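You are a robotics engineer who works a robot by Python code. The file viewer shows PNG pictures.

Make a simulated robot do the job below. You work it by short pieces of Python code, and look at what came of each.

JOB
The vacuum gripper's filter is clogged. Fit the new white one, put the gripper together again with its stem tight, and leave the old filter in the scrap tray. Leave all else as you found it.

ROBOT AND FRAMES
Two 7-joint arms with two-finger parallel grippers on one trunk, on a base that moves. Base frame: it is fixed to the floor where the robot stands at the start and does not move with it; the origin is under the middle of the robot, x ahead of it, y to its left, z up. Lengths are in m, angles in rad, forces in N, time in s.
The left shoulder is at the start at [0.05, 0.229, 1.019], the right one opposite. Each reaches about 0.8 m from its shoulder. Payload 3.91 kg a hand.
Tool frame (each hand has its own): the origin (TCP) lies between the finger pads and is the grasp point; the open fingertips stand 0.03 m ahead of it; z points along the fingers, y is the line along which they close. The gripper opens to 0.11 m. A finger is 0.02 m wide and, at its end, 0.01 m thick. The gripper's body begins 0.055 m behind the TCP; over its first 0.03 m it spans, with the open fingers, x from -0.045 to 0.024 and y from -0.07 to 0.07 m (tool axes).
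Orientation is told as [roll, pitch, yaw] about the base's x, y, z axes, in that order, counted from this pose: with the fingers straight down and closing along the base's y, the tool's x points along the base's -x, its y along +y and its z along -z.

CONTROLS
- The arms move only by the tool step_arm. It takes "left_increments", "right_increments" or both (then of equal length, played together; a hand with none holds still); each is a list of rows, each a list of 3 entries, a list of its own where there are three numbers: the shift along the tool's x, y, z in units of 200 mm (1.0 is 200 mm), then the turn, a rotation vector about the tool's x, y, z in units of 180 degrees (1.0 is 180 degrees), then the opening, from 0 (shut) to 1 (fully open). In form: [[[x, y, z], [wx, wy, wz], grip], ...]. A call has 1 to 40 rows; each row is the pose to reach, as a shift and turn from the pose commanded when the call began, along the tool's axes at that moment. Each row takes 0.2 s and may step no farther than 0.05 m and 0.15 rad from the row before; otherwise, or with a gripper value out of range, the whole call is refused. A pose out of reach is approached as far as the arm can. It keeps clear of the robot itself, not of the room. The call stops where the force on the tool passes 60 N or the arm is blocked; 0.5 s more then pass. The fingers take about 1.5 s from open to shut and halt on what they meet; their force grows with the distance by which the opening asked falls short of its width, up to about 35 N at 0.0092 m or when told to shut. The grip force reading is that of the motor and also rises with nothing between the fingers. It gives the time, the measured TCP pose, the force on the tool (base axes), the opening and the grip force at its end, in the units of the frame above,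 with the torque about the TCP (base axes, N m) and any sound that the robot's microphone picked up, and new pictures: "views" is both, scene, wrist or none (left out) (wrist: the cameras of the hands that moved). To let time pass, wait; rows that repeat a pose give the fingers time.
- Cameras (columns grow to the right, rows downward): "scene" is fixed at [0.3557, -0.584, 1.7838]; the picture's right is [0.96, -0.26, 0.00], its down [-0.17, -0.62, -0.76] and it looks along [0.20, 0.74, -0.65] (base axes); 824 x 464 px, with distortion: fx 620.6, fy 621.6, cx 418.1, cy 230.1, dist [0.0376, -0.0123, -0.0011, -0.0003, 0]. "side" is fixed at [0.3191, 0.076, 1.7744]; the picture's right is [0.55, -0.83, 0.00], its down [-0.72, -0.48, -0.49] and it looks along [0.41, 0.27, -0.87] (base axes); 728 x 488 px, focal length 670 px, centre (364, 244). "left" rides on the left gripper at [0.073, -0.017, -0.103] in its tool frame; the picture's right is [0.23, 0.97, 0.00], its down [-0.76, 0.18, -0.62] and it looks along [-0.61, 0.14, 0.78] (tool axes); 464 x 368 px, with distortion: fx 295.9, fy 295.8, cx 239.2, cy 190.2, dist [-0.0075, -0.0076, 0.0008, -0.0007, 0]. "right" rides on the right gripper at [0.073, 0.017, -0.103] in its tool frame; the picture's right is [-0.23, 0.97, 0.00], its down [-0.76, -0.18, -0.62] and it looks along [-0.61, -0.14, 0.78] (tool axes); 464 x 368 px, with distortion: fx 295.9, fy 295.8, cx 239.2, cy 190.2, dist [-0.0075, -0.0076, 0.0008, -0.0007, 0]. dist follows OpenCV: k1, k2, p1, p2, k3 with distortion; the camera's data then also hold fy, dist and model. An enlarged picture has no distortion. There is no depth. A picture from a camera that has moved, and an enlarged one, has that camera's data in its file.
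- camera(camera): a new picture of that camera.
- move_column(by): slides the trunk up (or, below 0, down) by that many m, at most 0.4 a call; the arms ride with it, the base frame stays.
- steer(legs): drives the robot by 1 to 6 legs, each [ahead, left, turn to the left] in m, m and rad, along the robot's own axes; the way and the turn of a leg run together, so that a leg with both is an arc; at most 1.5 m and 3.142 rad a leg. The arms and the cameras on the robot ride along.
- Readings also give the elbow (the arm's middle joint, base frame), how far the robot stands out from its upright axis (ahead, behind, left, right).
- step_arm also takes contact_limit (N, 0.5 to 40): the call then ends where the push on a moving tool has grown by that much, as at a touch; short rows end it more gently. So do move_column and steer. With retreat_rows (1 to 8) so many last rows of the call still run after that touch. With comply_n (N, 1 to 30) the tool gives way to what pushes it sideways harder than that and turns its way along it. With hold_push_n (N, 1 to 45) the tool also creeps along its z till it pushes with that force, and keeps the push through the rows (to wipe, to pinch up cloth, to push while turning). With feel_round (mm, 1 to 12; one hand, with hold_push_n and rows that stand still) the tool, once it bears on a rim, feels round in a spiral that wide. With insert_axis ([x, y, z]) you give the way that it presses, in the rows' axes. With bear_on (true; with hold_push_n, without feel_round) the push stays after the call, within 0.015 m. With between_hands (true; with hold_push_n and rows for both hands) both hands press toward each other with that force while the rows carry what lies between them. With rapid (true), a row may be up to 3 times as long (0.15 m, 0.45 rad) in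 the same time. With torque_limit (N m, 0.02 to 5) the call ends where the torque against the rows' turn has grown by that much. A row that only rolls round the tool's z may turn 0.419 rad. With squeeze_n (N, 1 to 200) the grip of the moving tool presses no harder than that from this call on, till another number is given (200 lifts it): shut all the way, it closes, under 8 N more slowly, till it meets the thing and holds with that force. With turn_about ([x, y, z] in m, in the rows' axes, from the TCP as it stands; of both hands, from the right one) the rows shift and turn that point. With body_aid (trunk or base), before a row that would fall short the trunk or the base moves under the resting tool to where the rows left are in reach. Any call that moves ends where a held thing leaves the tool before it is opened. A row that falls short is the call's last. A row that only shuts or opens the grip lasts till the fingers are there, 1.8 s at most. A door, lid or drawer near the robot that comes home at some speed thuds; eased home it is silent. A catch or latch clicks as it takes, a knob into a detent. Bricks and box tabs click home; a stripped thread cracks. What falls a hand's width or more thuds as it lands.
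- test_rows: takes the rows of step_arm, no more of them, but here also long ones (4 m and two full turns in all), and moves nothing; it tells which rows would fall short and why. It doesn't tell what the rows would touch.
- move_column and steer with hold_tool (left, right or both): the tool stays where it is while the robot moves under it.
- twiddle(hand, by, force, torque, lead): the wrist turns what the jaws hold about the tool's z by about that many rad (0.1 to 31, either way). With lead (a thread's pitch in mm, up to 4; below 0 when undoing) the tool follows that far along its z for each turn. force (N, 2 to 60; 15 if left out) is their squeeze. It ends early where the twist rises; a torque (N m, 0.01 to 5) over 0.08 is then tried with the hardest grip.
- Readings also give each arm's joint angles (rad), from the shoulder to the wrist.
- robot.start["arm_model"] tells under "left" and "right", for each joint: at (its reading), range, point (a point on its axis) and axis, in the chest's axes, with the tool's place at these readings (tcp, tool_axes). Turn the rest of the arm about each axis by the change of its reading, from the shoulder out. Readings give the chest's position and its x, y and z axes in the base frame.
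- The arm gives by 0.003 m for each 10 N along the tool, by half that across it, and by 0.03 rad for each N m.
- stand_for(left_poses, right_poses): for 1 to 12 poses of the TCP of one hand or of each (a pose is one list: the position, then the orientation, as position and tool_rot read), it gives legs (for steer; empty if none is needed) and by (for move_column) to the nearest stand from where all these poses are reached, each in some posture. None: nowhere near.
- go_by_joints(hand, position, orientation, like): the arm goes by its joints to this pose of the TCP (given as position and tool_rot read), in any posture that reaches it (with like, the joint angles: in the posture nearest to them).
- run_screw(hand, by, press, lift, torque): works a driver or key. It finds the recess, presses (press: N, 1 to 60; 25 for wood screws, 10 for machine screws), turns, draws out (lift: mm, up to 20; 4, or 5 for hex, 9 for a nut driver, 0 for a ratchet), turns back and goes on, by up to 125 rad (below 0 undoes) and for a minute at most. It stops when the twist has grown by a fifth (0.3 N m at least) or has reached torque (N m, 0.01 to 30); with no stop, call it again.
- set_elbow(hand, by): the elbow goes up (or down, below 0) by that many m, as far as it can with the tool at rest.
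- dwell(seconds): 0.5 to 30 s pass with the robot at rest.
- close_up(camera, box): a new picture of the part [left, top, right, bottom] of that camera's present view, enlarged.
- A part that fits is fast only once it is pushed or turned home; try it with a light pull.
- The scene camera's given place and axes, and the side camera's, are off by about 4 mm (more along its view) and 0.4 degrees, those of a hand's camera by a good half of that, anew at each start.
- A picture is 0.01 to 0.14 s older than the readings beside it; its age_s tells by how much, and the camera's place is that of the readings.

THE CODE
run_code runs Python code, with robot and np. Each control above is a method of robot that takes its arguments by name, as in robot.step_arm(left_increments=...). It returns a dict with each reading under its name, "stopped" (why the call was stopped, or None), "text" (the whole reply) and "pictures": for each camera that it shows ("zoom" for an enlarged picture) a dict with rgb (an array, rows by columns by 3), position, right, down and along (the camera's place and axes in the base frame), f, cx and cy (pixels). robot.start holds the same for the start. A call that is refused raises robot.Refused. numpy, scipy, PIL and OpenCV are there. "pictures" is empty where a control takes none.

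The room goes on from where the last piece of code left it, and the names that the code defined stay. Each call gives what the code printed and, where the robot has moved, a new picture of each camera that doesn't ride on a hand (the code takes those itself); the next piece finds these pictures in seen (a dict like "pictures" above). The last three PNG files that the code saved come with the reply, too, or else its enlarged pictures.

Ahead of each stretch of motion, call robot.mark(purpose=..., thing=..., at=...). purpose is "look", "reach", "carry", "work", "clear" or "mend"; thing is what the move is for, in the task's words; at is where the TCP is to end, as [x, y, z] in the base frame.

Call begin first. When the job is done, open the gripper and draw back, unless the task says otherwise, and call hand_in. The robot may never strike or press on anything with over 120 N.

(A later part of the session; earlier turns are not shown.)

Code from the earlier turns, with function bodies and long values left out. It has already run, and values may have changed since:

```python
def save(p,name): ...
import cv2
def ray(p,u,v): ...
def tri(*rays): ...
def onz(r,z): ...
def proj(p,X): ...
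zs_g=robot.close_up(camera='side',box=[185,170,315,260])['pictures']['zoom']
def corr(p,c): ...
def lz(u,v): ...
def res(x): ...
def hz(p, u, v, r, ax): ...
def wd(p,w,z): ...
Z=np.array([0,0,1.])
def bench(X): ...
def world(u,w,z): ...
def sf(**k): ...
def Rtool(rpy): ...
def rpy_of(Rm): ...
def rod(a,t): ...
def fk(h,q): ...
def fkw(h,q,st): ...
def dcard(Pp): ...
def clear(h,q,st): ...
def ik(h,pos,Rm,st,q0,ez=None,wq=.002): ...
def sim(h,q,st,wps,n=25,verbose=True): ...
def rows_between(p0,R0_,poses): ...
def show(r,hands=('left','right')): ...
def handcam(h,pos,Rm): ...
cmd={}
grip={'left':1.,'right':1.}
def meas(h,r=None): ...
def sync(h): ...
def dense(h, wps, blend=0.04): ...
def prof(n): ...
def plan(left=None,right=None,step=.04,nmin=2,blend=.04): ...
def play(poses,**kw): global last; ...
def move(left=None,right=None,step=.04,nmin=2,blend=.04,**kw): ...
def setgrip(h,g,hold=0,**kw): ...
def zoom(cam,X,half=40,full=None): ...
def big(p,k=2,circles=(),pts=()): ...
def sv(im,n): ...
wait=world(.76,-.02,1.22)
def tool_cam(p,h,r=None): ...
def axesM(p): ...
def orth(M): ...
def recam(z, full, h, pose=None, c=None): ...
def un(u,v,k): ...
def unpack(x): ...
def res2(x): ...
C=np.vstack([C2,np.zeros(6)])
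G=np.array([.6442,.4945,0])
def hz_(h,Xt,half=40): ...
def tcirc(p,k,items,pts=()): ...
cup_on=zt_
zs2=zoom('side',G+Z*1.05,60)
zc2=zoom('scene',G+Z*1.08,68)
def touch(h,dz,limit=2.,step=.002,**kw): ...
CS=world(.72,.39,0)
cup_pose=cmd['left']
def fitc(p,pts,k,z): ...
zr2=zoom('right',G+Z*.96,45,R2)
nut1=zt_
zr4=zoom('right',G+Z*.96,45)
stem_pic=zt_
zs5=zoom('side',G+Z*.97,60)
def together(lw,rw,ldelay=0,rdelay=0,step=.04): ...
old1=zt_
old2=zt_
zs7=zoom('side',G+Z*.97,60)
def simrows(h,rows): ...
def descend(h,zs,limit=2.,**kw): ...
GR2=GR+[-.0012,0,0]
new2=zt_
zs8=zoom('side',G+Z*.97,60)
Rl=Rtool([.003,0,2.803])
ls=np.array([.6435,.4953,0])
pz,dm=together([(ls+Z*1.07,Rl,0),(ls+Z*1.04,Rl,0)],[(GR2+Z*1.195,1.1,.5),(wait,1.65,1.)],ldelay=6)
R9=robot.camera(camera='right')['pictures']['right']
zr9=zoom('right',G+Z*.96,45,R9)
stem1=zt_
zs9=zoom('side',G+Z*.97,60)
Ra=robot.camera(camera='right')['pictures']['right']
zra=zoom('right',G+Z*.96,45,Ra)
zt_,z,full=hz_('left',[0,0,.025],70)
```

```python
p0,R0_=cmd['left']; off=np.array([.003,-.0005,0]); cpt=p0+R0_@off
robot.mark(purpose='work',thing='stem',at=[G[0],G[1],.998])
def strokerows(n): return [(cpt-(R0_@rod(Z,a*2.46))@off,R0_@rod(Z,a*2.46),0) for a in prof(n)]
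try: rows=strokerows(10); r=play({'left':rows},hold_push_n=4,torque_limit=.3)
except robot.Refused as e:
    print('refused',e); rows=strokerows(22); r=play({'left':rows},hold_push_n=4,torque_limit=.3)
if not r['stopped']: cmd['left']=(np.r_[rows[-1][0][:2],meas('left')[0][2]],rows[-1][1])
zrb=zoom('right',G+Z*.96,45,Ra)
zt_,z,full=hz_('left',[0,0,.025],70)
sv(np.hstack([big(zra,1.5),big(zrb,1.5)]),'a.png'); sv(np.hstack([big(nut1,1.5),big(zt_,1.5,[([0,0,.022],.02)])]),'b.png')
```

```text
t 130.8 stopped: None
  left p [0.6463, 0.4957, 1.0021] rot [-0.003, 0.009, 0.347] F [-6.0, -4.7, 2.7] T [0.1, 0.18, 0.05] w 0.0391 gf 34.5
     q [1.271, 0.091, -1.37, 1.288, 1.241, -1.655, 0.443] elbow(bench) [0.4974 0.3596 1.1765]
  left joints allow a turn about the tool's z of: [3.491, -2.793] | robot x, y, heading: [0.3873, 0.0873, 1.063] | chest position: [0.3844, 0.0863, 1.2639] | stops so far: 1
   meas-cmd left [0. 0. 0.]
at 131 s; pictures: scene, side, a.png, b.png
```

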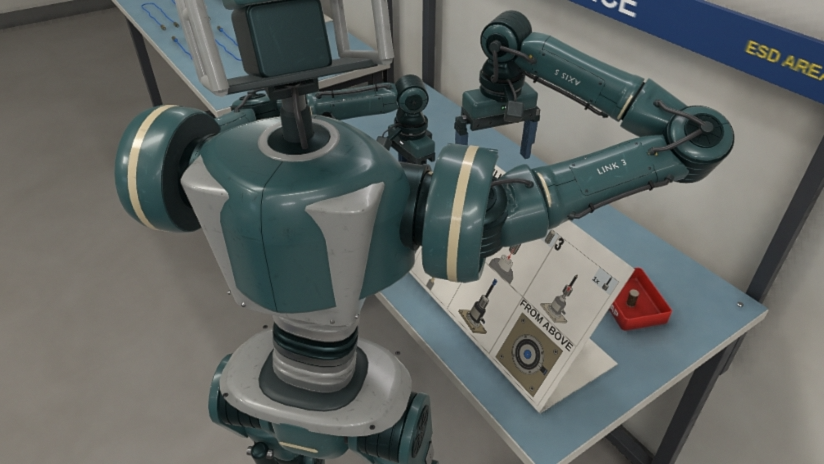

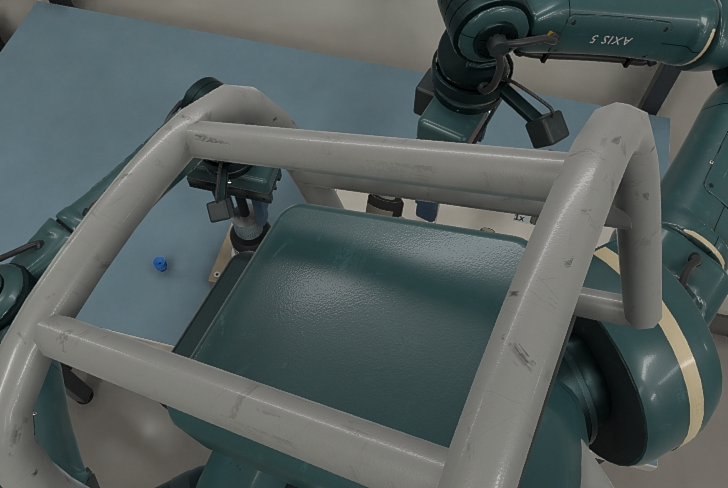

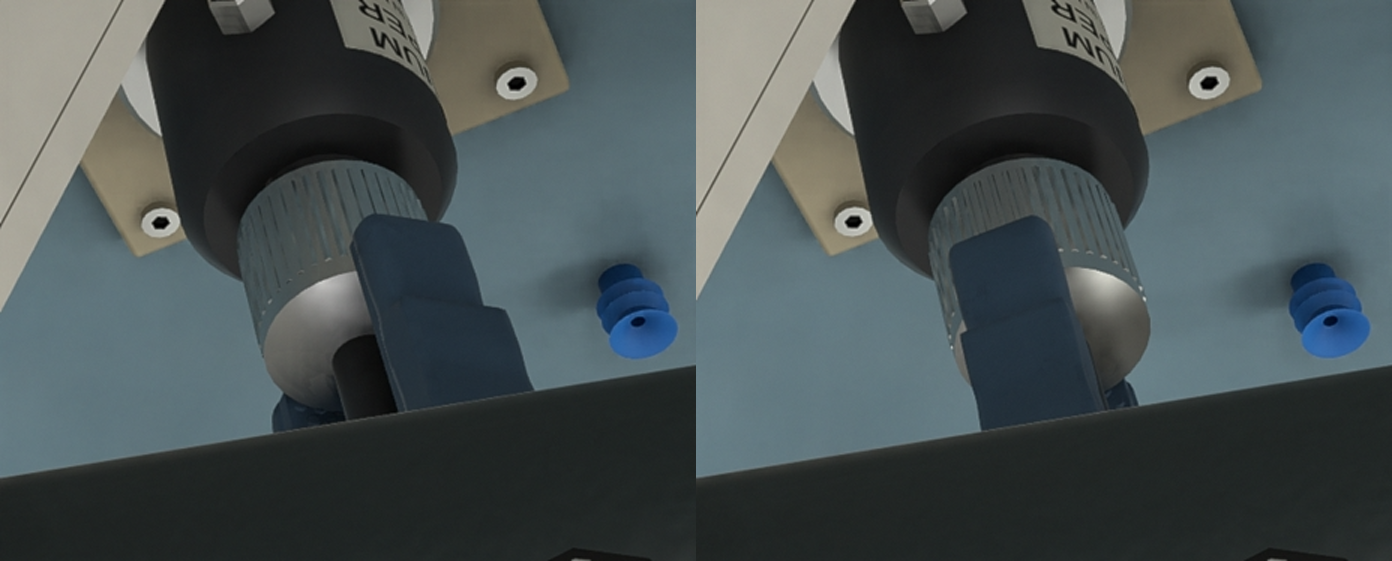

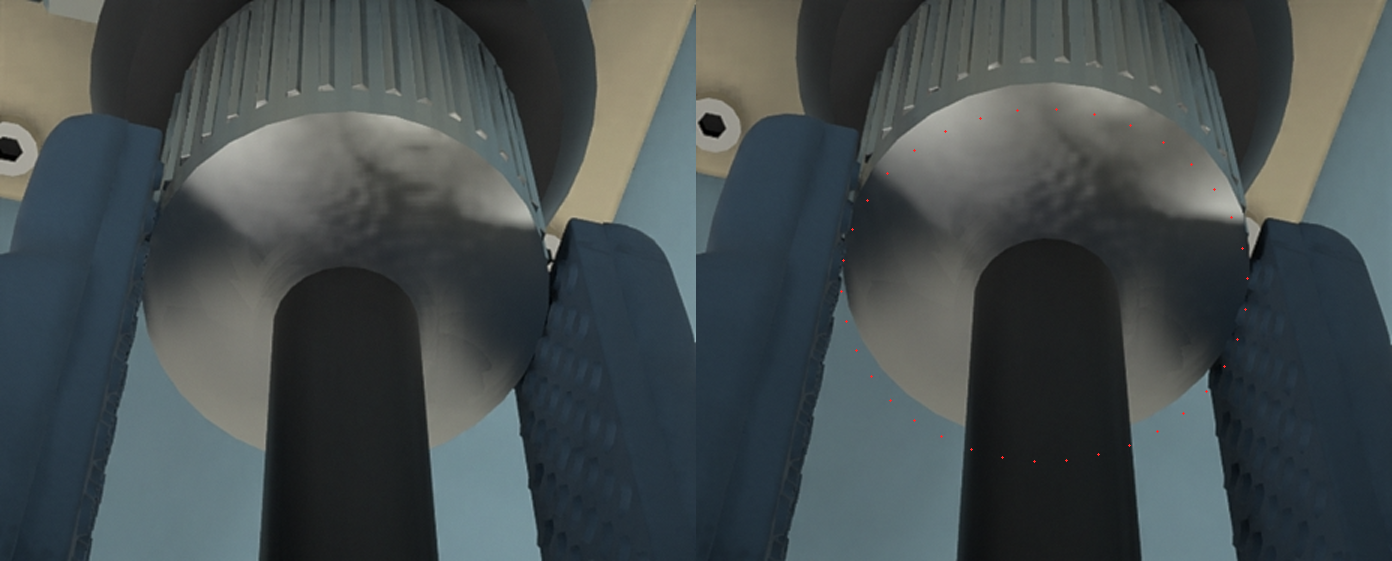

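```python
p0,R0_=cmd['left']; print(p0,rpy_of(R0_))
Rl=Rtool([0.001,0,.343]); pn=np.array([.6444,.4948,p0[2]-.0003])
play({'left':[(p0+(pn-p0)*.4,R0_,.42),(p0+(pn-p0)*.7,Rl,.44),(pn,Rl,.44)]})
zt_,z,full=hz_('left',[0,0,.025],70)
sv(np.hstack([big(nut1,1.5),big(zt_,1.5,[([0,0,.022],.02)])]),'b.png')
```

```text
[0.6492 0.4963 1.0021] [-0.0023  0.0019  0.343 ]
t 131.7 stopped: None
  left p [0.642, 0.4955, 1.0006] rot [0.001, -0.005, 0.346] F [-0.5, 0.9, 0.3] T [0.0, -0.02, 0.02] w 0.0481 gf 0.0
     q [1.264, 0.11, -1.37, 1.323, 1.23, -1.648, 0.456] elbow(bench) [0.4946 0.3671 1.1759]
  left joints allow a turn about the tool's z of: [3.491, -2.793] | robot x, y, heading: [0.3874, 0.0873, 1.063] | chest position: [0.3848, 0.0878, 1.2642] | stops so far: 1
   meas-cmd left [-2.4  0.7 -1.2]
at 132 s; pictures: scene, side, b.png
```

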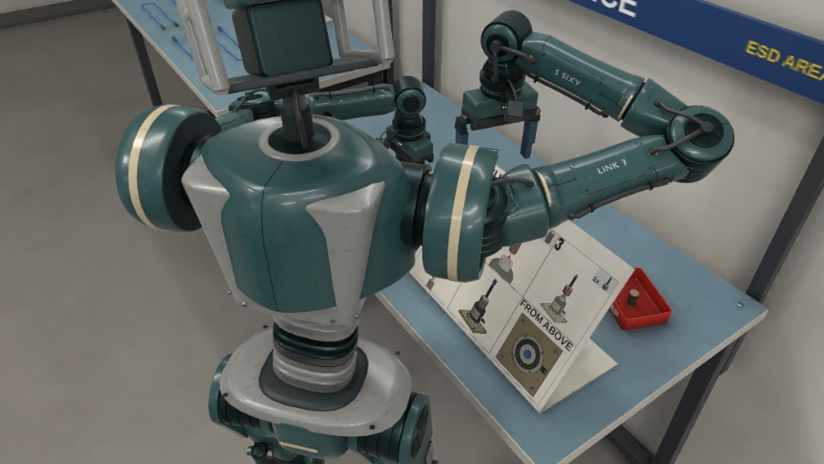

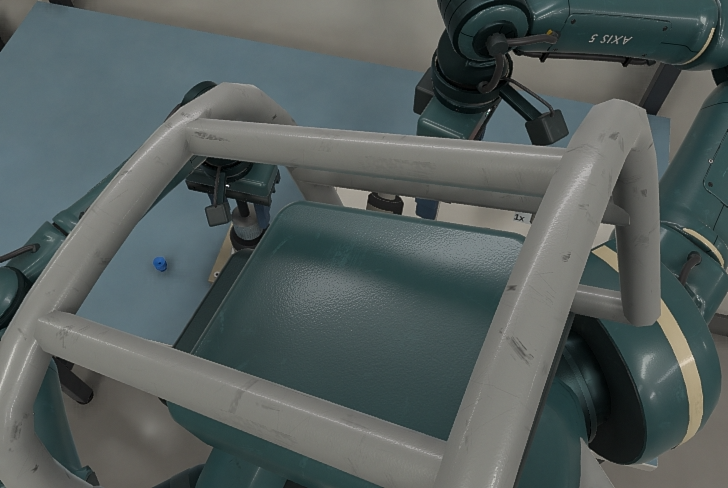

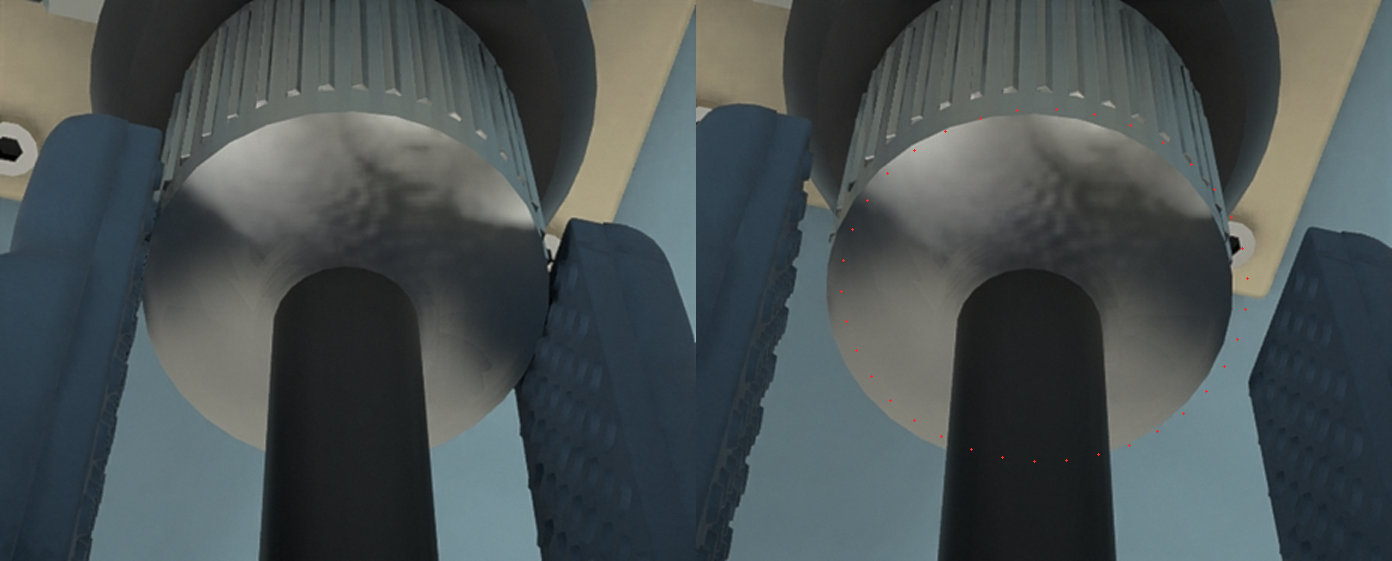

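```python
p0,Rl=cmd['left']
pn=p0+Rl@[0,-.001,0]
play({'left':[(pn,Rl,0)]})
last=robot.twiddle(hand='left',by=24,force=30,torque=.35,lead=1.5); show(last,['left']); sync('left'); grip['left']=last['left_width']/.11
zrc=zoom('right',G+Z*.96,45,Ra)
zt_,z,full=hz_('left',[0,0,.025],70)
sv(np.hstack([big(zr2,1.5),big(zrc,1.5)]),'a.png'); sv(np.hstack([big(nut1,1.5),big(zt_,1.5,[([0,0,.022],.02)])]),'b.png')
```

```text
t 132.7 stopped: None
  left p [0.6421, 0.495, 1.0011] rot [0.001, -0.005, 0.346] F [0.2, 1.2, -0.8] T [0.0, 0.01, 0.02] w 0.0393 gf 34.5
     q [1.264, 0.108, -1.37, 1.323, 1.232, -1.648, 0.456] elbow(bench) [0.4924 0.3654 1.1734]
  left joints allow a turn about the tool's z of: [3.491, -2.793] | robot x, y, heading: [0.3873, 0.0873, 1.063] | chest position: [0.3848, 0.0877, 1.2642] | stops so far: 1
   meas-cmd left [-2.6363  1.1417 -0.699 ]
t 175.5 stopped: the twist at the wrist rose to the torque asked for
  left p [0.645, 0.4958, 0.9959] rot [0.008, -0.007, 0.589] F [1.1, 0.3, -0.1] T [-0.02, -0.03, -0.02] w 0.0604 gf 0.0
     q [0.932, -0.058, -0.876, 1.314, 0.682, -1.951, 0.478] elbow(bench) [0.4954 0.3018 1.0918]
  robot x, y, heading: [0.3873, 0.0873, 1.063] | chest position: [0.3848, 0.0877, 1.2642] | stops so far: 1 | fingers rolled: 16.441 | strokes: 8 | stopped: the twist at the wrist rose to the torque asked for
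at 176 s; pictures: scene, side, a.png, b.png
```

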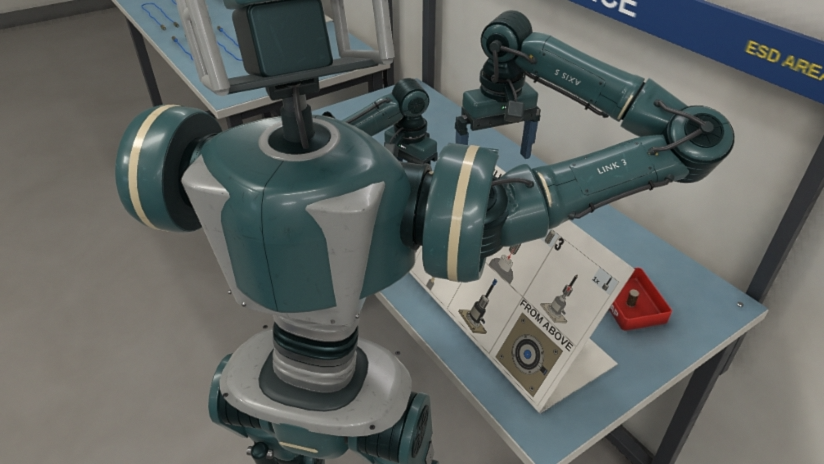

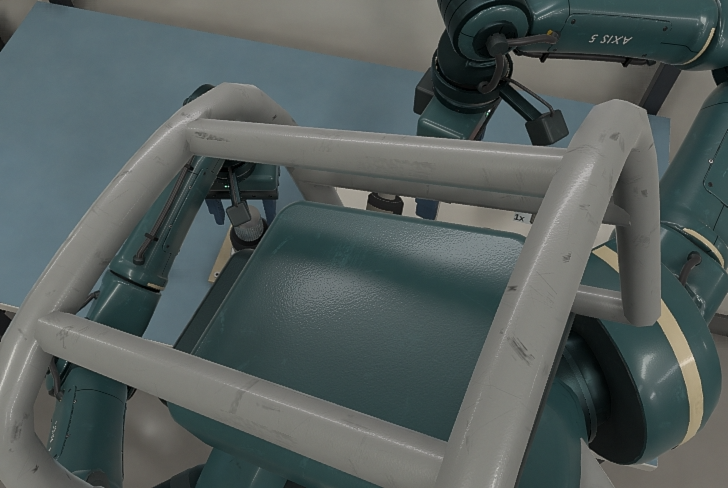

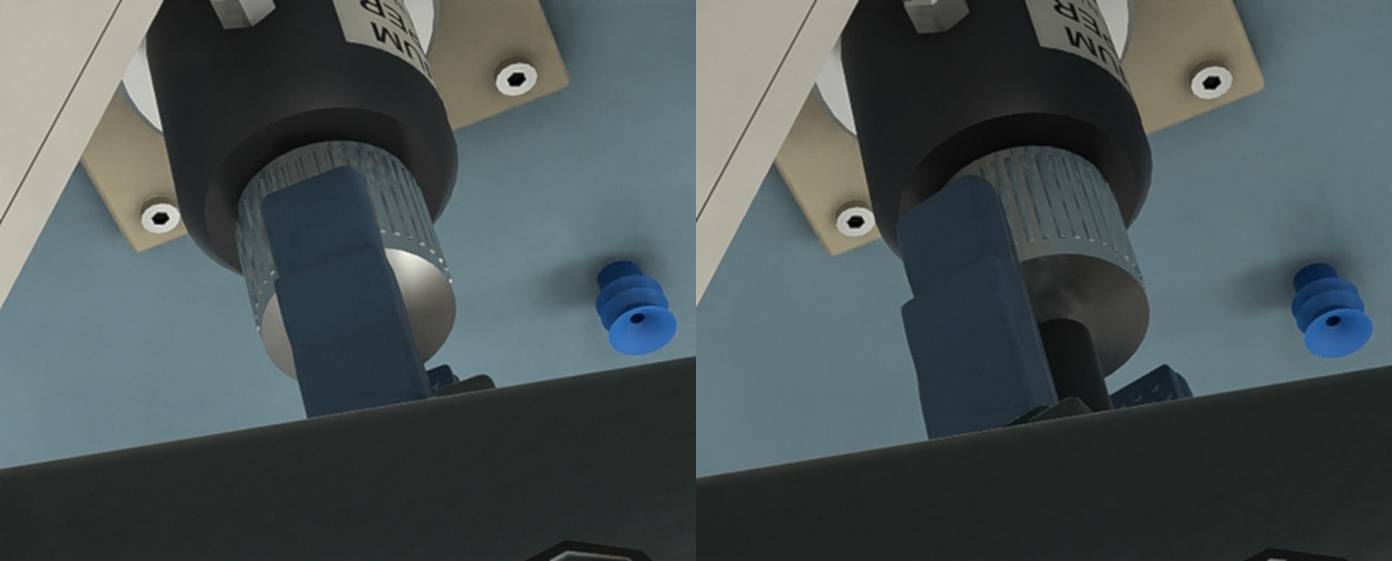

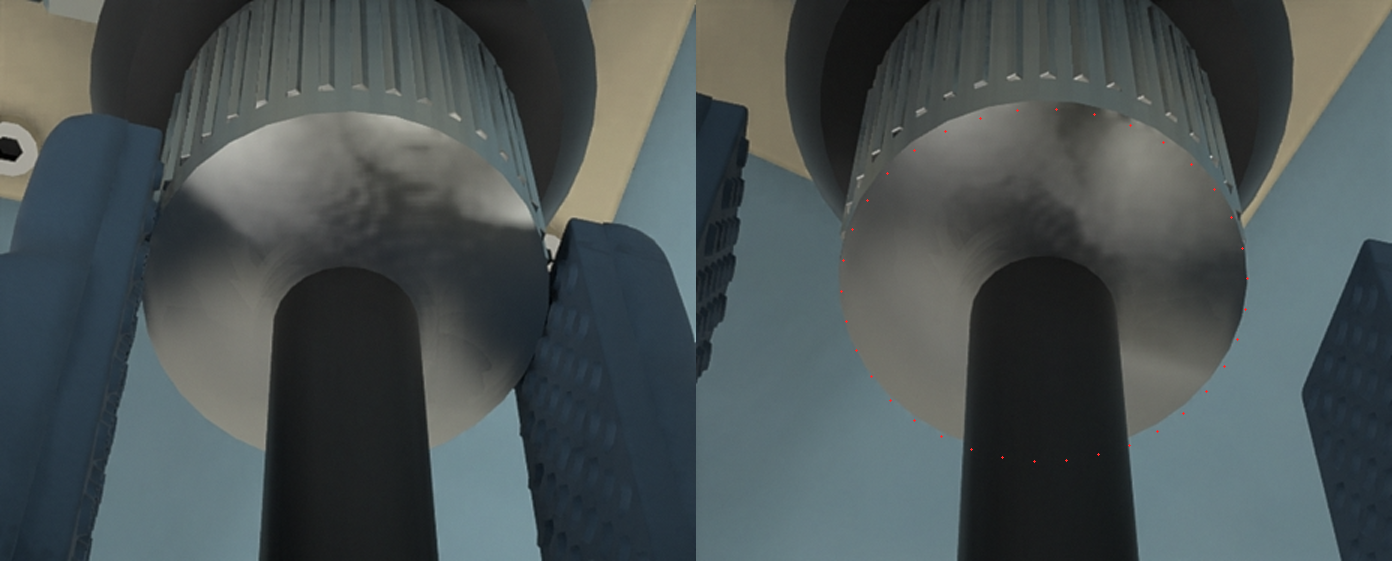

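```python
p0,R0_=cmd['left']; pre=zt_
setgrip('left',0)
y0=last['left_tool_rot'][2]
r=play({'left':[(p0,R0_@rod(Z,.03*(i+1)),0) for i in range(16)]},torque_limit=.65)
print('turned',y0-last['left_tool_rot'][2])
zt_,z,full=hz_('left',[0,0,.025],70)
sv(np.hstack([big(pre,1.5),big(zt_,1.5,[([0,0,.022],.02)])]),'b.png')
```

```text
t 176.7 stopped: None
  left p [0.645, 0.4957, 0.9959] rot [0.008, -0.007, 0.588] F [0.8, 0.2, -0.4] T [0.02, 0.06, 0.01] w 0.0391 gf 34.7
     q [0.932, -0.058, -0.876, 1.314, 0.684, -1.951, 0.478] elbow(bench) [0.4954 0.3018 1.0918]
  left joints allow a turn about the tool's z of: [3.665, -2.618] | robot x, y, heading: [0.3873, 0.0873, 1.063] | chest position: [0.3848, 0.0877, 1.2642] | stops so far: 1
   meas-cmd left [ 0.  -0.1  0. ]
t 182.2 stopped: None
  left p [0.6454, 0.4961, 0.998] rot [0.014, 0.003, 0.123] F [-1.3, 1.6, -0.4] T [0.05, 0.0, 0.49] w 0.0387 gf 33.8
     q [1.073, 0.031, -1.103, 1.309, 0.941, -1.822, 0.138] elbow(bench) [0.4909 0.3356 1.1264]
  left joints allow a turn about the tool's z of: [3.142, -2.967] | robot x, y, heading: [0.3873, 0.0873, 1.063] | chest position: [0.3845, 0.088, 1.2649] | stops so far: 1
   meas-cmd left [0.4 0.3 2.1]
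turned 0.46499999999999997
at 182 s; pictures: scene, side, b.png
```

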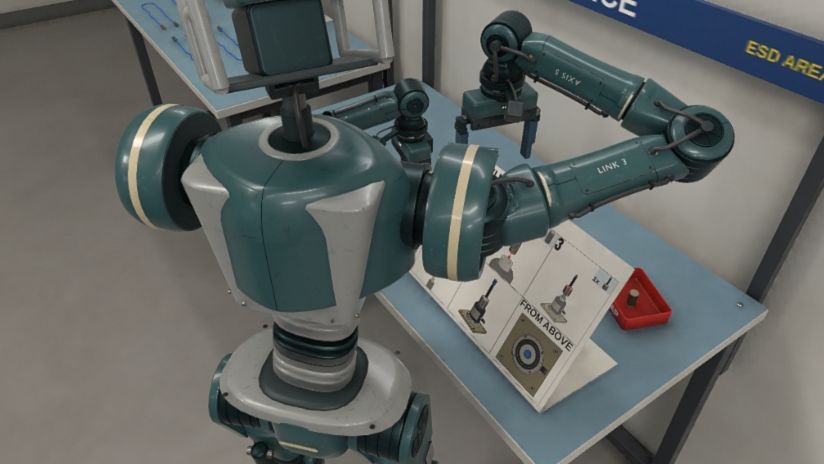

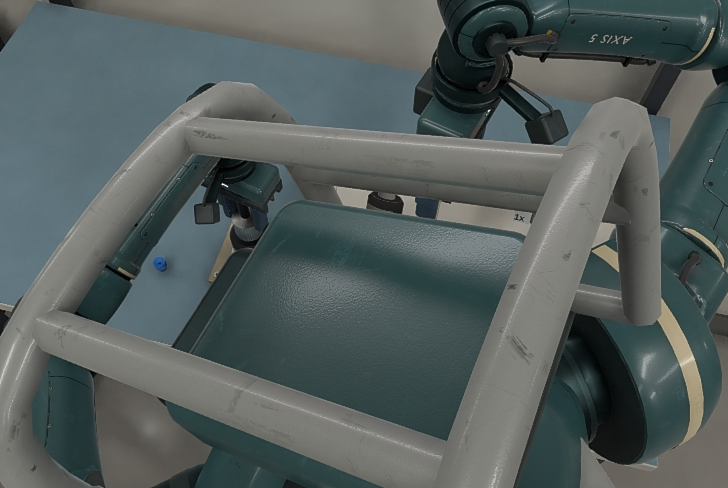

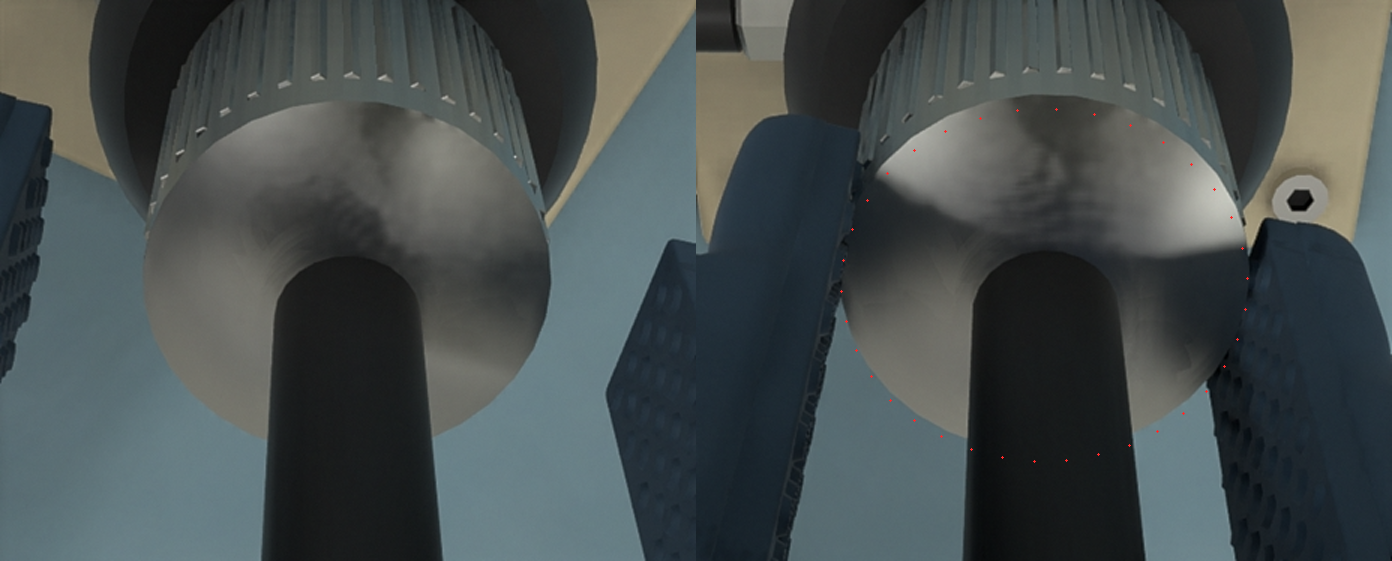

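```python
post=zt_
zrd=zoom('right',G+Z*.96,45,Ra)
sv(np.hstack([big(zrc,4)[350:900,700:1300],big(zrd,4)[350:900,700:1300]]),'a.png')
def unwrap(p,c,z0,yaw):
    an=np.radians(np.arange(-70,70,.1)); zz=np.arange(z0-.002,z0+.02,.0001)
    X=np.stack(np.broadcast_arrays(c[0]+.0202*np.cos(an)[None],c[1]+.0202*np.sin(an)[None],zz[:,None]),-1)-p['position']
    d=X@p['along']; return cv2.remap(p['rgb'],(p['cx']+p['f']*(X@p['right'])/d).astype('f4'),(p['cy']+p['f']*(X@p['down'])/d).astype('f4'),cv2.INTER_CUBIC)
out=[]
for p,pts,yaw in[(nut1,[(144,285),(551,285),(347,112),(267,449),(428,449)],.341),(pre,[(143,272),(551,272),(347,101),(268,438),(433,437)],.588),(post,[(144,268),(553,268),(349,95),(271,437),(432,436)],.123)]:
    z0=.021; c=fitc(p,pts,1.5,z0); print(c)
    im=unwrap(p,c/1000,z0,yaw)
    sh=int(round(np.degrees(yaw-.341)*10)); out.append(np.roll(im,-sh,1))
sv(np.vstack(out),'b.png')
```

```text
[ 0.2619 -0.1133 19.905 ]
[ 1.477  -0.4084 19.776 ]
[ 1.8809 -0.3615 19.8719]
at 182 s; pictures: a.png, b.png
```

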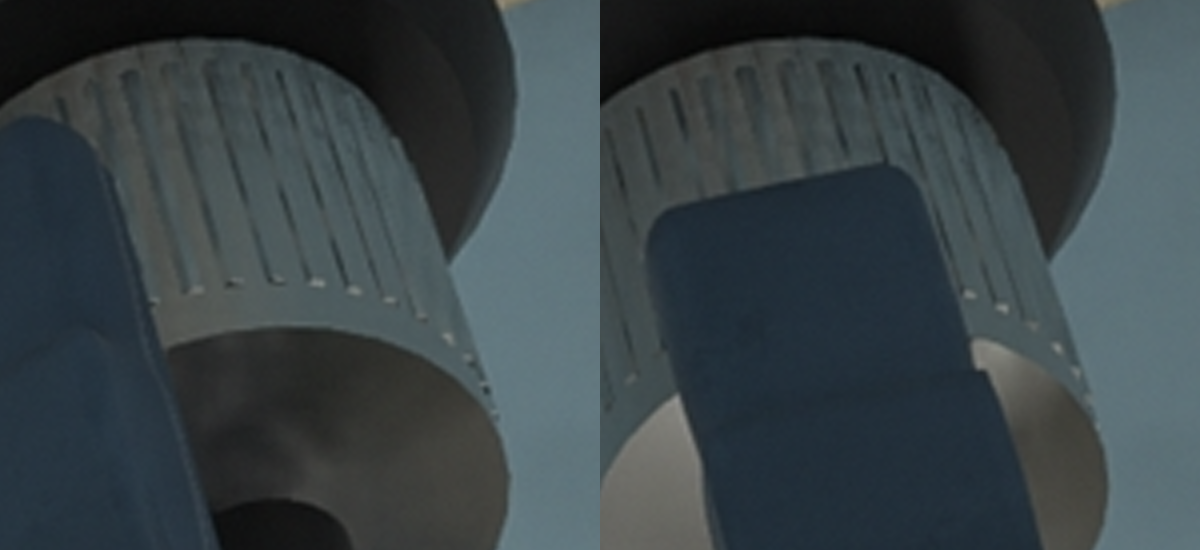

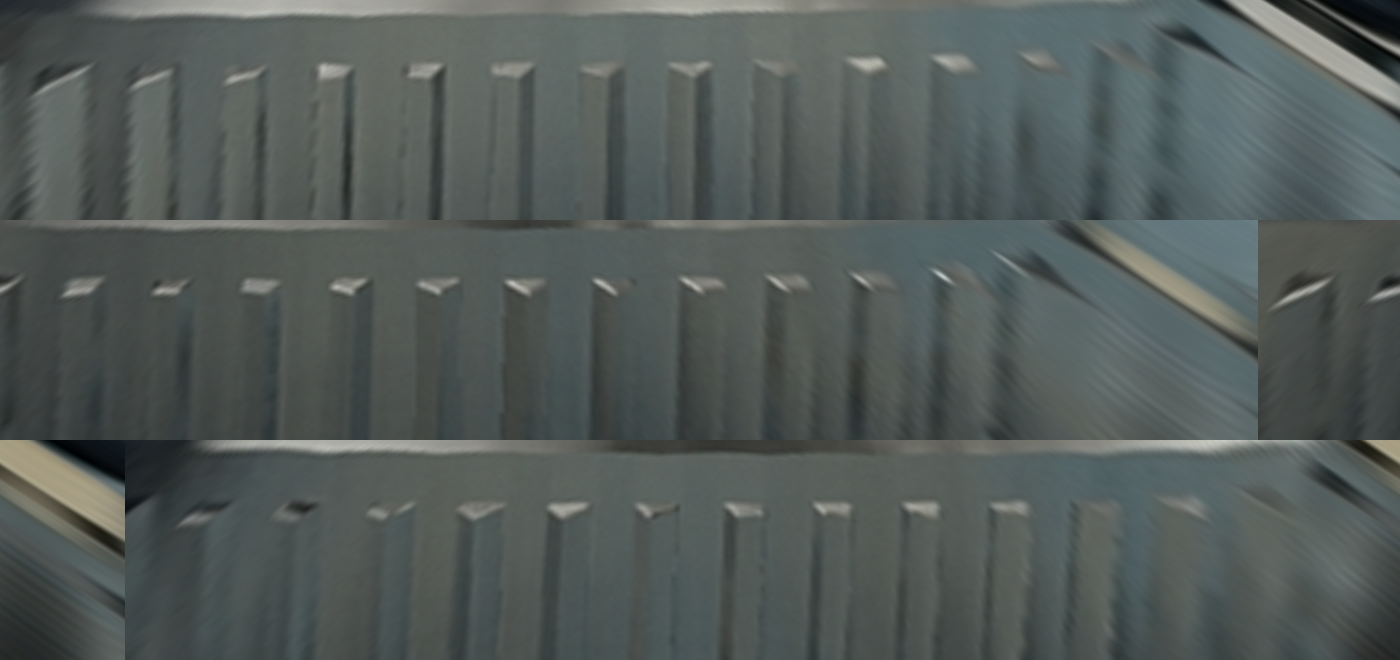

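```python
p0,R0_=cmd['left']
r=play({'left':[(p0,R0_@rod(Z,.025*(i+1)),0) for i in range(3)]},torque_limit=.3)
y2=last['left_tool_rot'][2]
post2,z,full=hz_('left',[0,0,.025],70)
zre=zoom('right',G+Z*.96,45,Ra)
sv(np.hstack([big(zrd,4)[350:900,700:1300],big(zre,4)[350:900,700:1300]]),'a.png')
im=unwrap(post2,c/1000,.021,y2); sh=int(round(np.degrees(y2-.341)*10))
sv(np.vstack([out[2],np.roll(im,-sh,1)]),'b.png')
sv(np.hstack([big(post,1.5),big(post2,1.5)]),'c.png')
```

```text
t 183.0 stopped: None
  left p [0.6457, 0.4956, 0.9985] rot [0.01, 0.001, 0.051] F [0.8, -0.1, 0.7] T [0.1, -0.03, 0.45] w 0.0387 gf 34.5
     q [1.08, 0.035, -1.112, 1.306, 0.953, -1.815, 0.066] elbow(bench) [0.4918 0.3384 1.1258]
  left joints allow a turn about the tool's z of: [3.142, -3.142] | robot x, y, heading: [0.3873, 0.0873, 1.063] | chest position: [0.3848, 0.0879, 1.2649] | stops so far: 1
   meas-cmd left [ 0.7 -0.2  2.6]
at 183 s; pictures: scene, side, a.png, b.png, c.png
```

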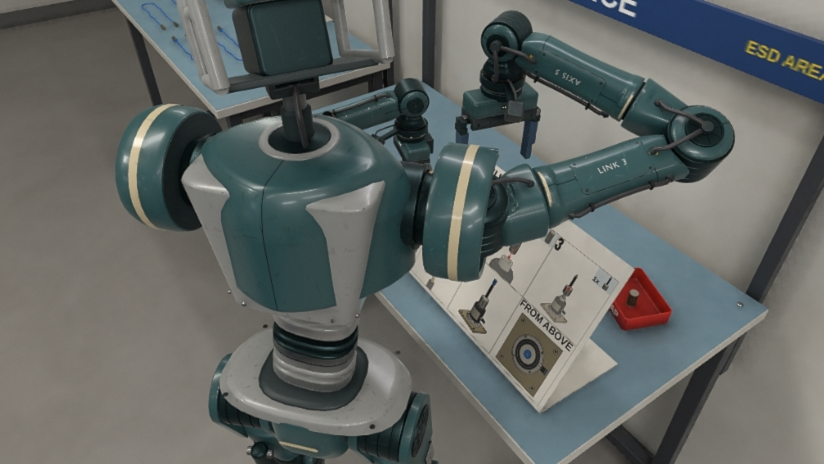

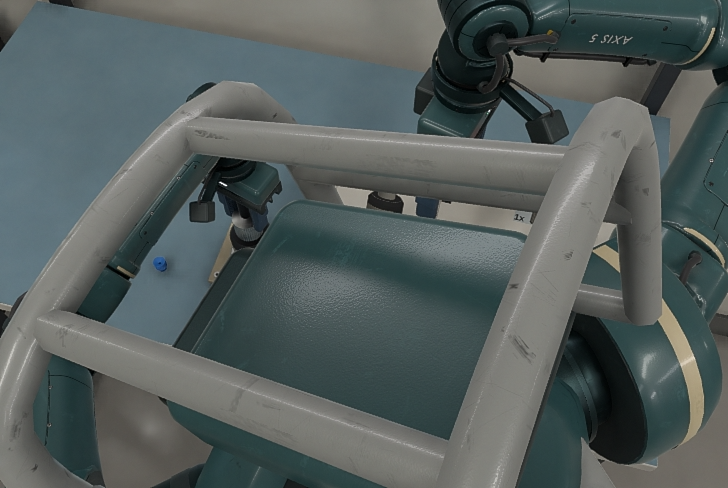

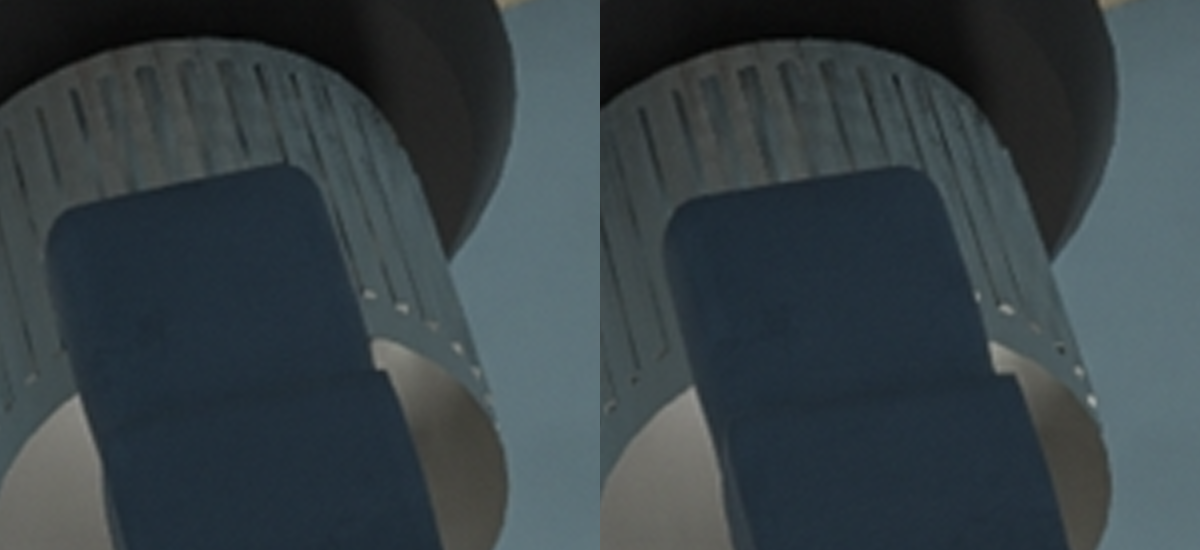

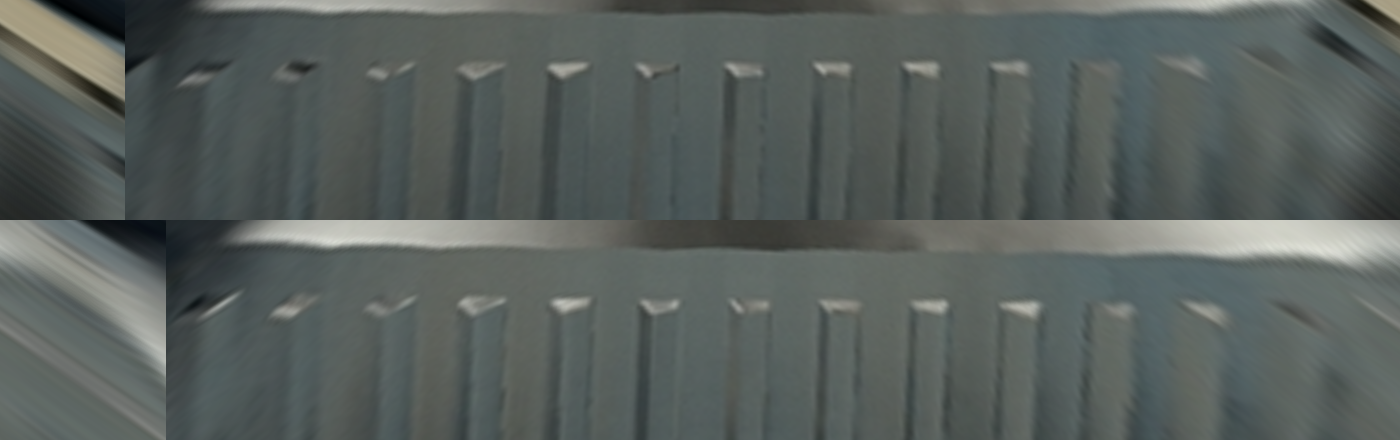

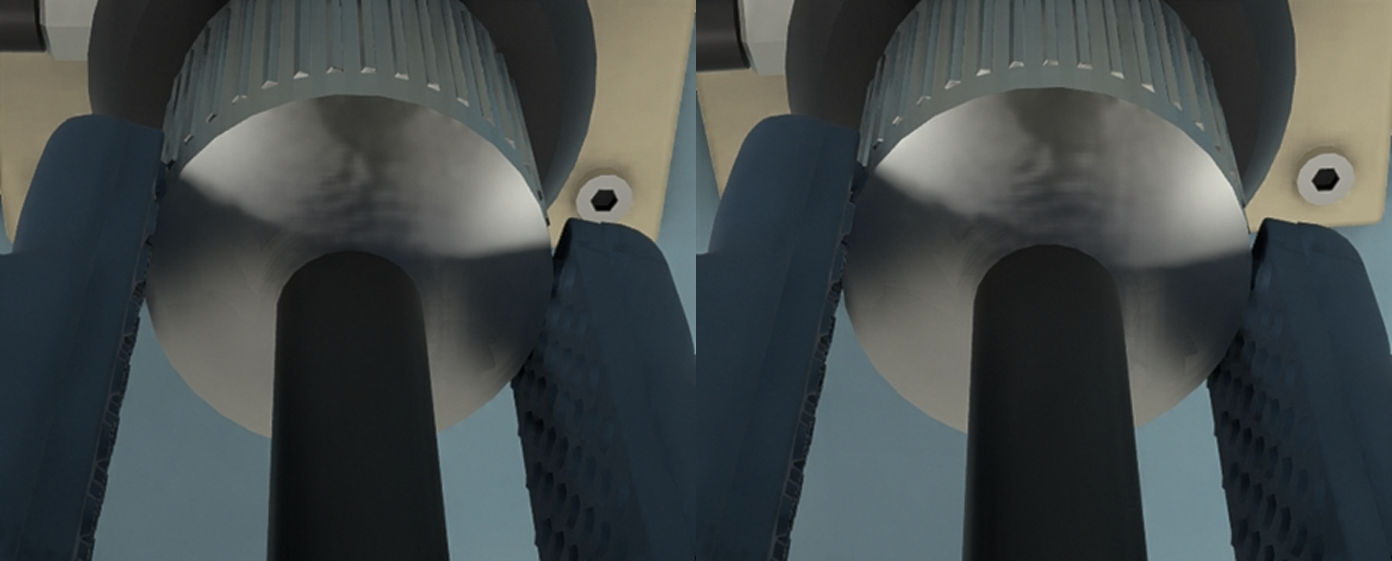

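```python
yc=rpy_of(cmd['left'][1])[2]
cmd['left']=(np.array([.6454,.4957,.9978]),Rtool([.008,-.001,yc]))
robot.mark(purpose='clear',thing='stem',at=[G[0],G[1],1.105])
setgrip('left',.47)
robot.mark(purpose='reach',thing='suction cup',at=list(map(float,cup_pose[0])))
move(left=[(np.array([.645,.4953,1.11]),.15,.47),(world(.74,.34,1.105),.3,.42),(CS+Z*1.0,.34,.33),(CS+Z*.92,.34,.33)],step=.035)
zt_,z,full=hz_('left',[0,0,.05],45); cup2=zt_
sv(big(zt_,2,[([0,0,.045],.009)]),'a.png')
zs10=robot.close_up(camera='side',box=[185,170,315,260])['pictures']['zoom']; sv(np.hstack([zs_g['rgb'],zs10['rgb']]),'b.png')
zs11=zoom('side',G+Z*1.05,60); zc11=zoom('scene',G+Z*1.08,68)
sv(np.hstack([cv2.resize(x,None,fx=4,fy=4,interpolation=cv2.INTER_CUBIC) for x in(zs2['rgb'][235:335,340:425],zs11['rgb'][235:335,340:425],zc2['rgb'][290:390,340:425],zc11['rgb'][290:390,340:425])]),'c.png')
```

```text
t 183.6 stopped: None
  left p [0.6449, 0.4946, 0.9963] rot [0.009, 0.002, 0.032] F [0.7, 0.4, -0.3] T [0.06, 0.04, 0.01] w 0.0518 gf 0.1
     q [1.08, 0.038, -1.114, 1.309, 0.956, -1.815, 0.051] elbow(bench) [0.4922 0.3391 1.124 ]
  left joints allow a turn about the tool's z of: [3.142, -3.142] | robot x, y, heading: [0.3873, 0.0873, 1.063] | chest position: [0.3847, 0.0879, 1.2649] | stops so far: 1
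   meas-cmd left [-0.5 -1.1 -1.5]
t 187.1 stopped: None
  left p [0.5478, 0.61, 0.9181] rot [0.001, 0.002, 0.339] F [0.1, 0.1, -0.3] T [0.0, 0.0, -0.02] w 0.0368 gf 0.0
     q [1.173, 0.374, -1.421, 1.23, 1.22, -1.45, 0.131] elbow(bench) [0.4217 0.4103 1.1506]
  left joints allow a turn about the tool's z of: [3.142, -2.967] | robot x, y, heading: [0.3873, 0.0873, 1.063] | chest position: [0.3846, 0.0879, 1.2644] | stops so far: 1
   meas-cmd left [-1.1415  2.412  -1.9   ]
at 187 s; pictures: scene, side, a.png, b.png, c.png
```

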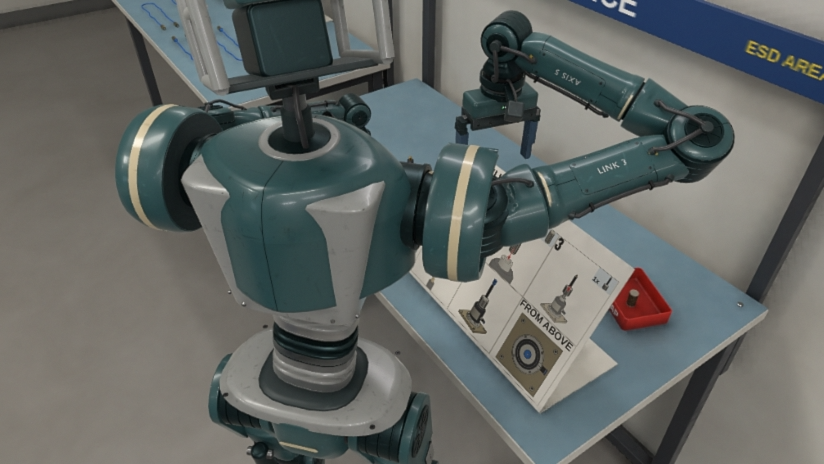

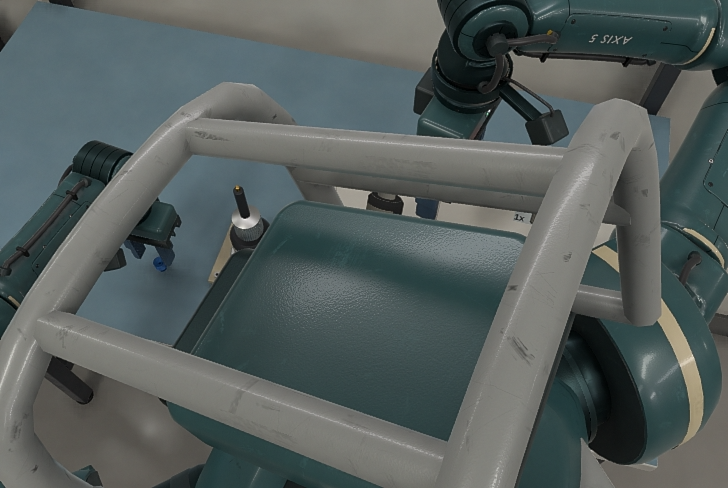

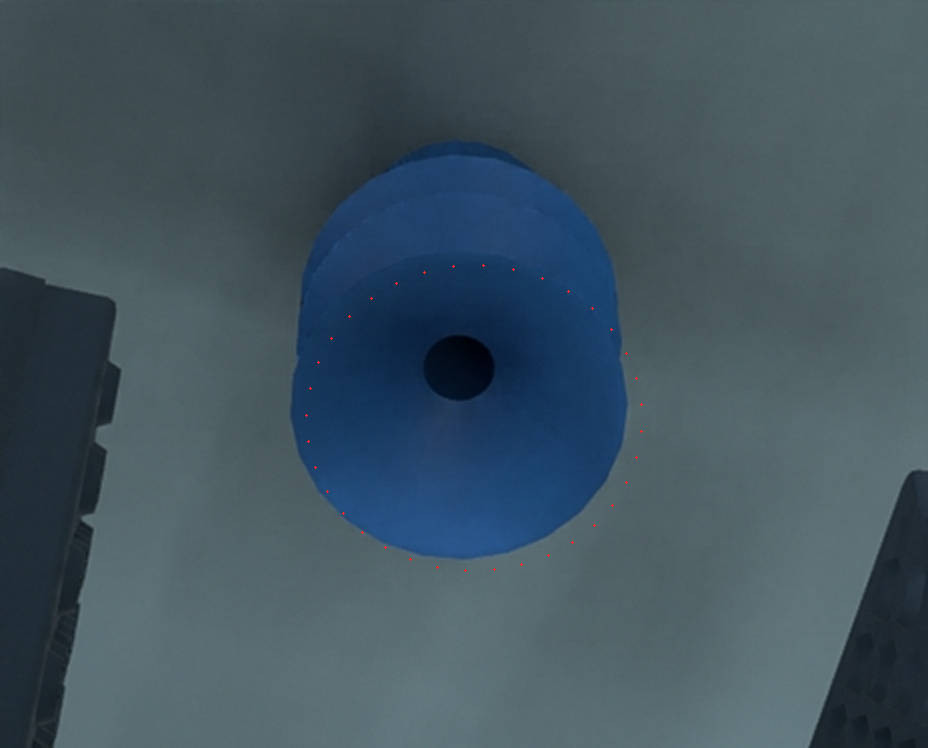

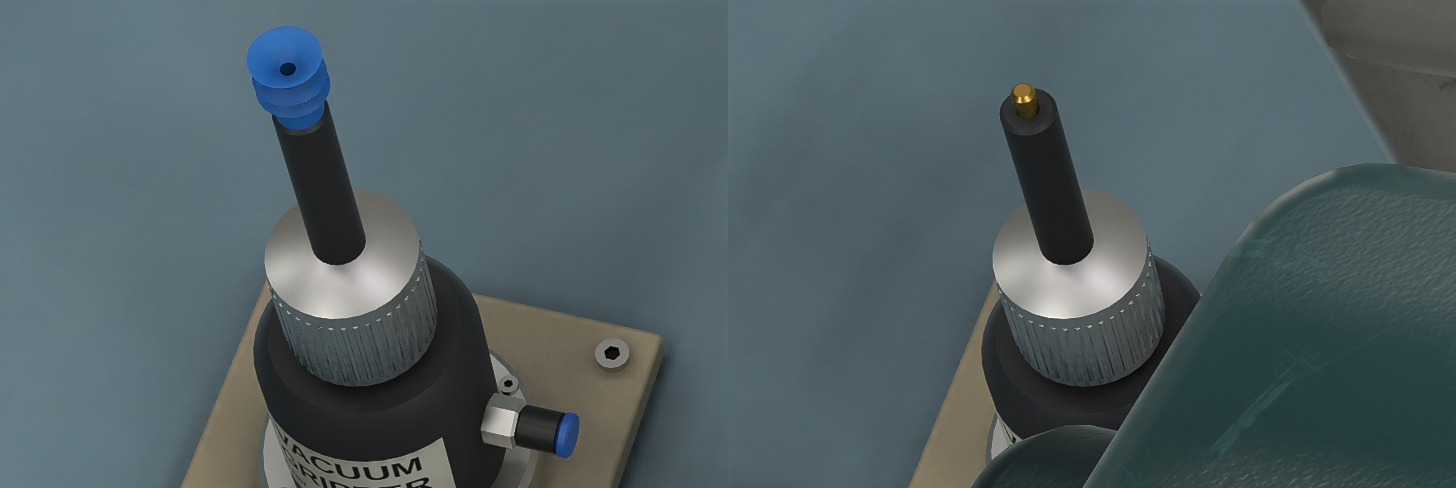

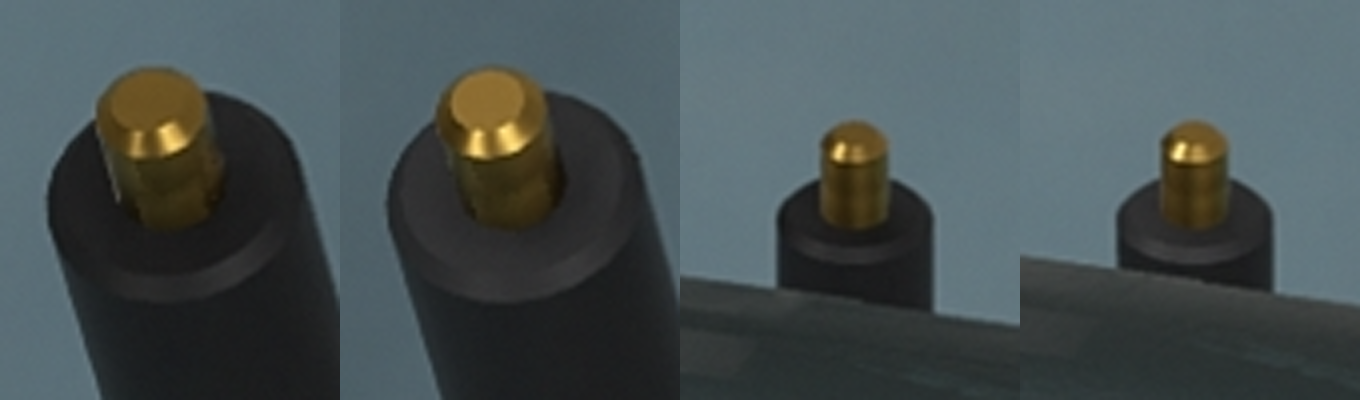

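```python
p0,Rl=cmd['left']
pc=p0+Rl@[.0004,-.001,.032]
move(left=[(pc,Rl,.27)],nmin=4)
setgrip('left',0,squeeze_n=30)
zt_,z,full=hz_('left',[0,0,.02],45); cup3=zt_
sv(np.hstack([big(cup_on,1.5),big(zt_,1.5)]),'a.png')
GL2=np.array([.6445,.4943,0])
if .014<last['left_width']<.019:
    robot.mark(purpose='carry',thing='suction cup',at=[GL2[0],GL2[1],1.076])
    move(left=[(CS+Z*1.0,.34,0),(world(.74,.34,1.115),.34,0),(GL2+Z*1.118,.34,0),(GL2+Z*1.099,.34,0)],step=.035,blend=.03)
zt_,z,full=hz_('left',[0,0,.04],40); cup4=zt_
sv(big(zt_,2,[([0,0,.0485],.003),([0,0,.057],.007),([0,0,.0355],.006)]),'b.png')
zs12=zoom('side',G+Z*1.05,60); zc12=zoom('scene',G+Z*1.08,68)
sv(np.hstack([cv2.resize(x,None,fx=3,fy=3,interpolation=cv2.INTER_CUBIC) for x in(zs12['rgb'][135:335,270:470],zc12['rgb'][190:390,280:480])]),'c.png')
```

```text
t 188.2 stopped: None
  left p [0.5468, 0.6071, 0.8875] rot [-0.001, 0.004, 0.339] F [-0.1, -0.2, 0.7] T [-0.02, 0.04, -0.01] w 0.0296 gf 0.0
     q [1.126, 0.347, -1.433, 1.169, 1.192, -1.395, 0.106] elbow(bench) [0.4261 0.4009 1.1399]
  left joints allow a turn about the tool's z of: [3.142, -2.967] | robot x, y, heading: [0.3873, 0.0873, 1.063] | chest position: [0.3846, 0.0879, 1.2644] | stops so far: 1
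   meas-cmd left [-2.0979  0.5881 -0.5   ]
t 189.2 stopped: None
  left p [0.5469, 0.6071, 0.8877] rot [-0.001, 0.004, 0.339] F [-0.3, -0.2, 0.4] T [-0.01, -0.01, -0.01] w 0.0164 gf 29.1
     q [1.126, 0.347, -1.433, 1.169, 1.192, -1.395, 0.106] elbow(bench) [0.4261 0.4009 1.1399]
  left joints allow a turn about the tool's z of: [3.142, -2.967] | robot x, y, heading: [0.3873, 0.0873, 1.063] | chest position: [0.3846, 0.0879, 1.2644] | stops so far: 1
   meas-cmd left [-1.9979  0.5881 -0.3   ]
t 192.2 stopped: None
  left p [0.6441, 0.4943, 1.0969] rot [-0.001, 0.004, 0.339] F [0.5, -0.1, 0.3] T [-0.03, 0.0, 0.01] w 0.0164 gf 28.3
     q [1.442, 0.096, -1.312, 1.34, 1.388, -1.78, 0.489] elbow(bench) [0.5058 0.3701 1.2292]
  left joints allow a turn about the tool's z of: [3.491, -2.618] | robot x, y, heading: [0.3873, 0.0873, 1.063] | chest position: [0.3851, 0.0876, 1.2637] | stops so far: 1
   meas-cmd left [-0.4 -0.  -2.1]
at 192 s; pictures: scene, side, a.png, b.png, c.png
```

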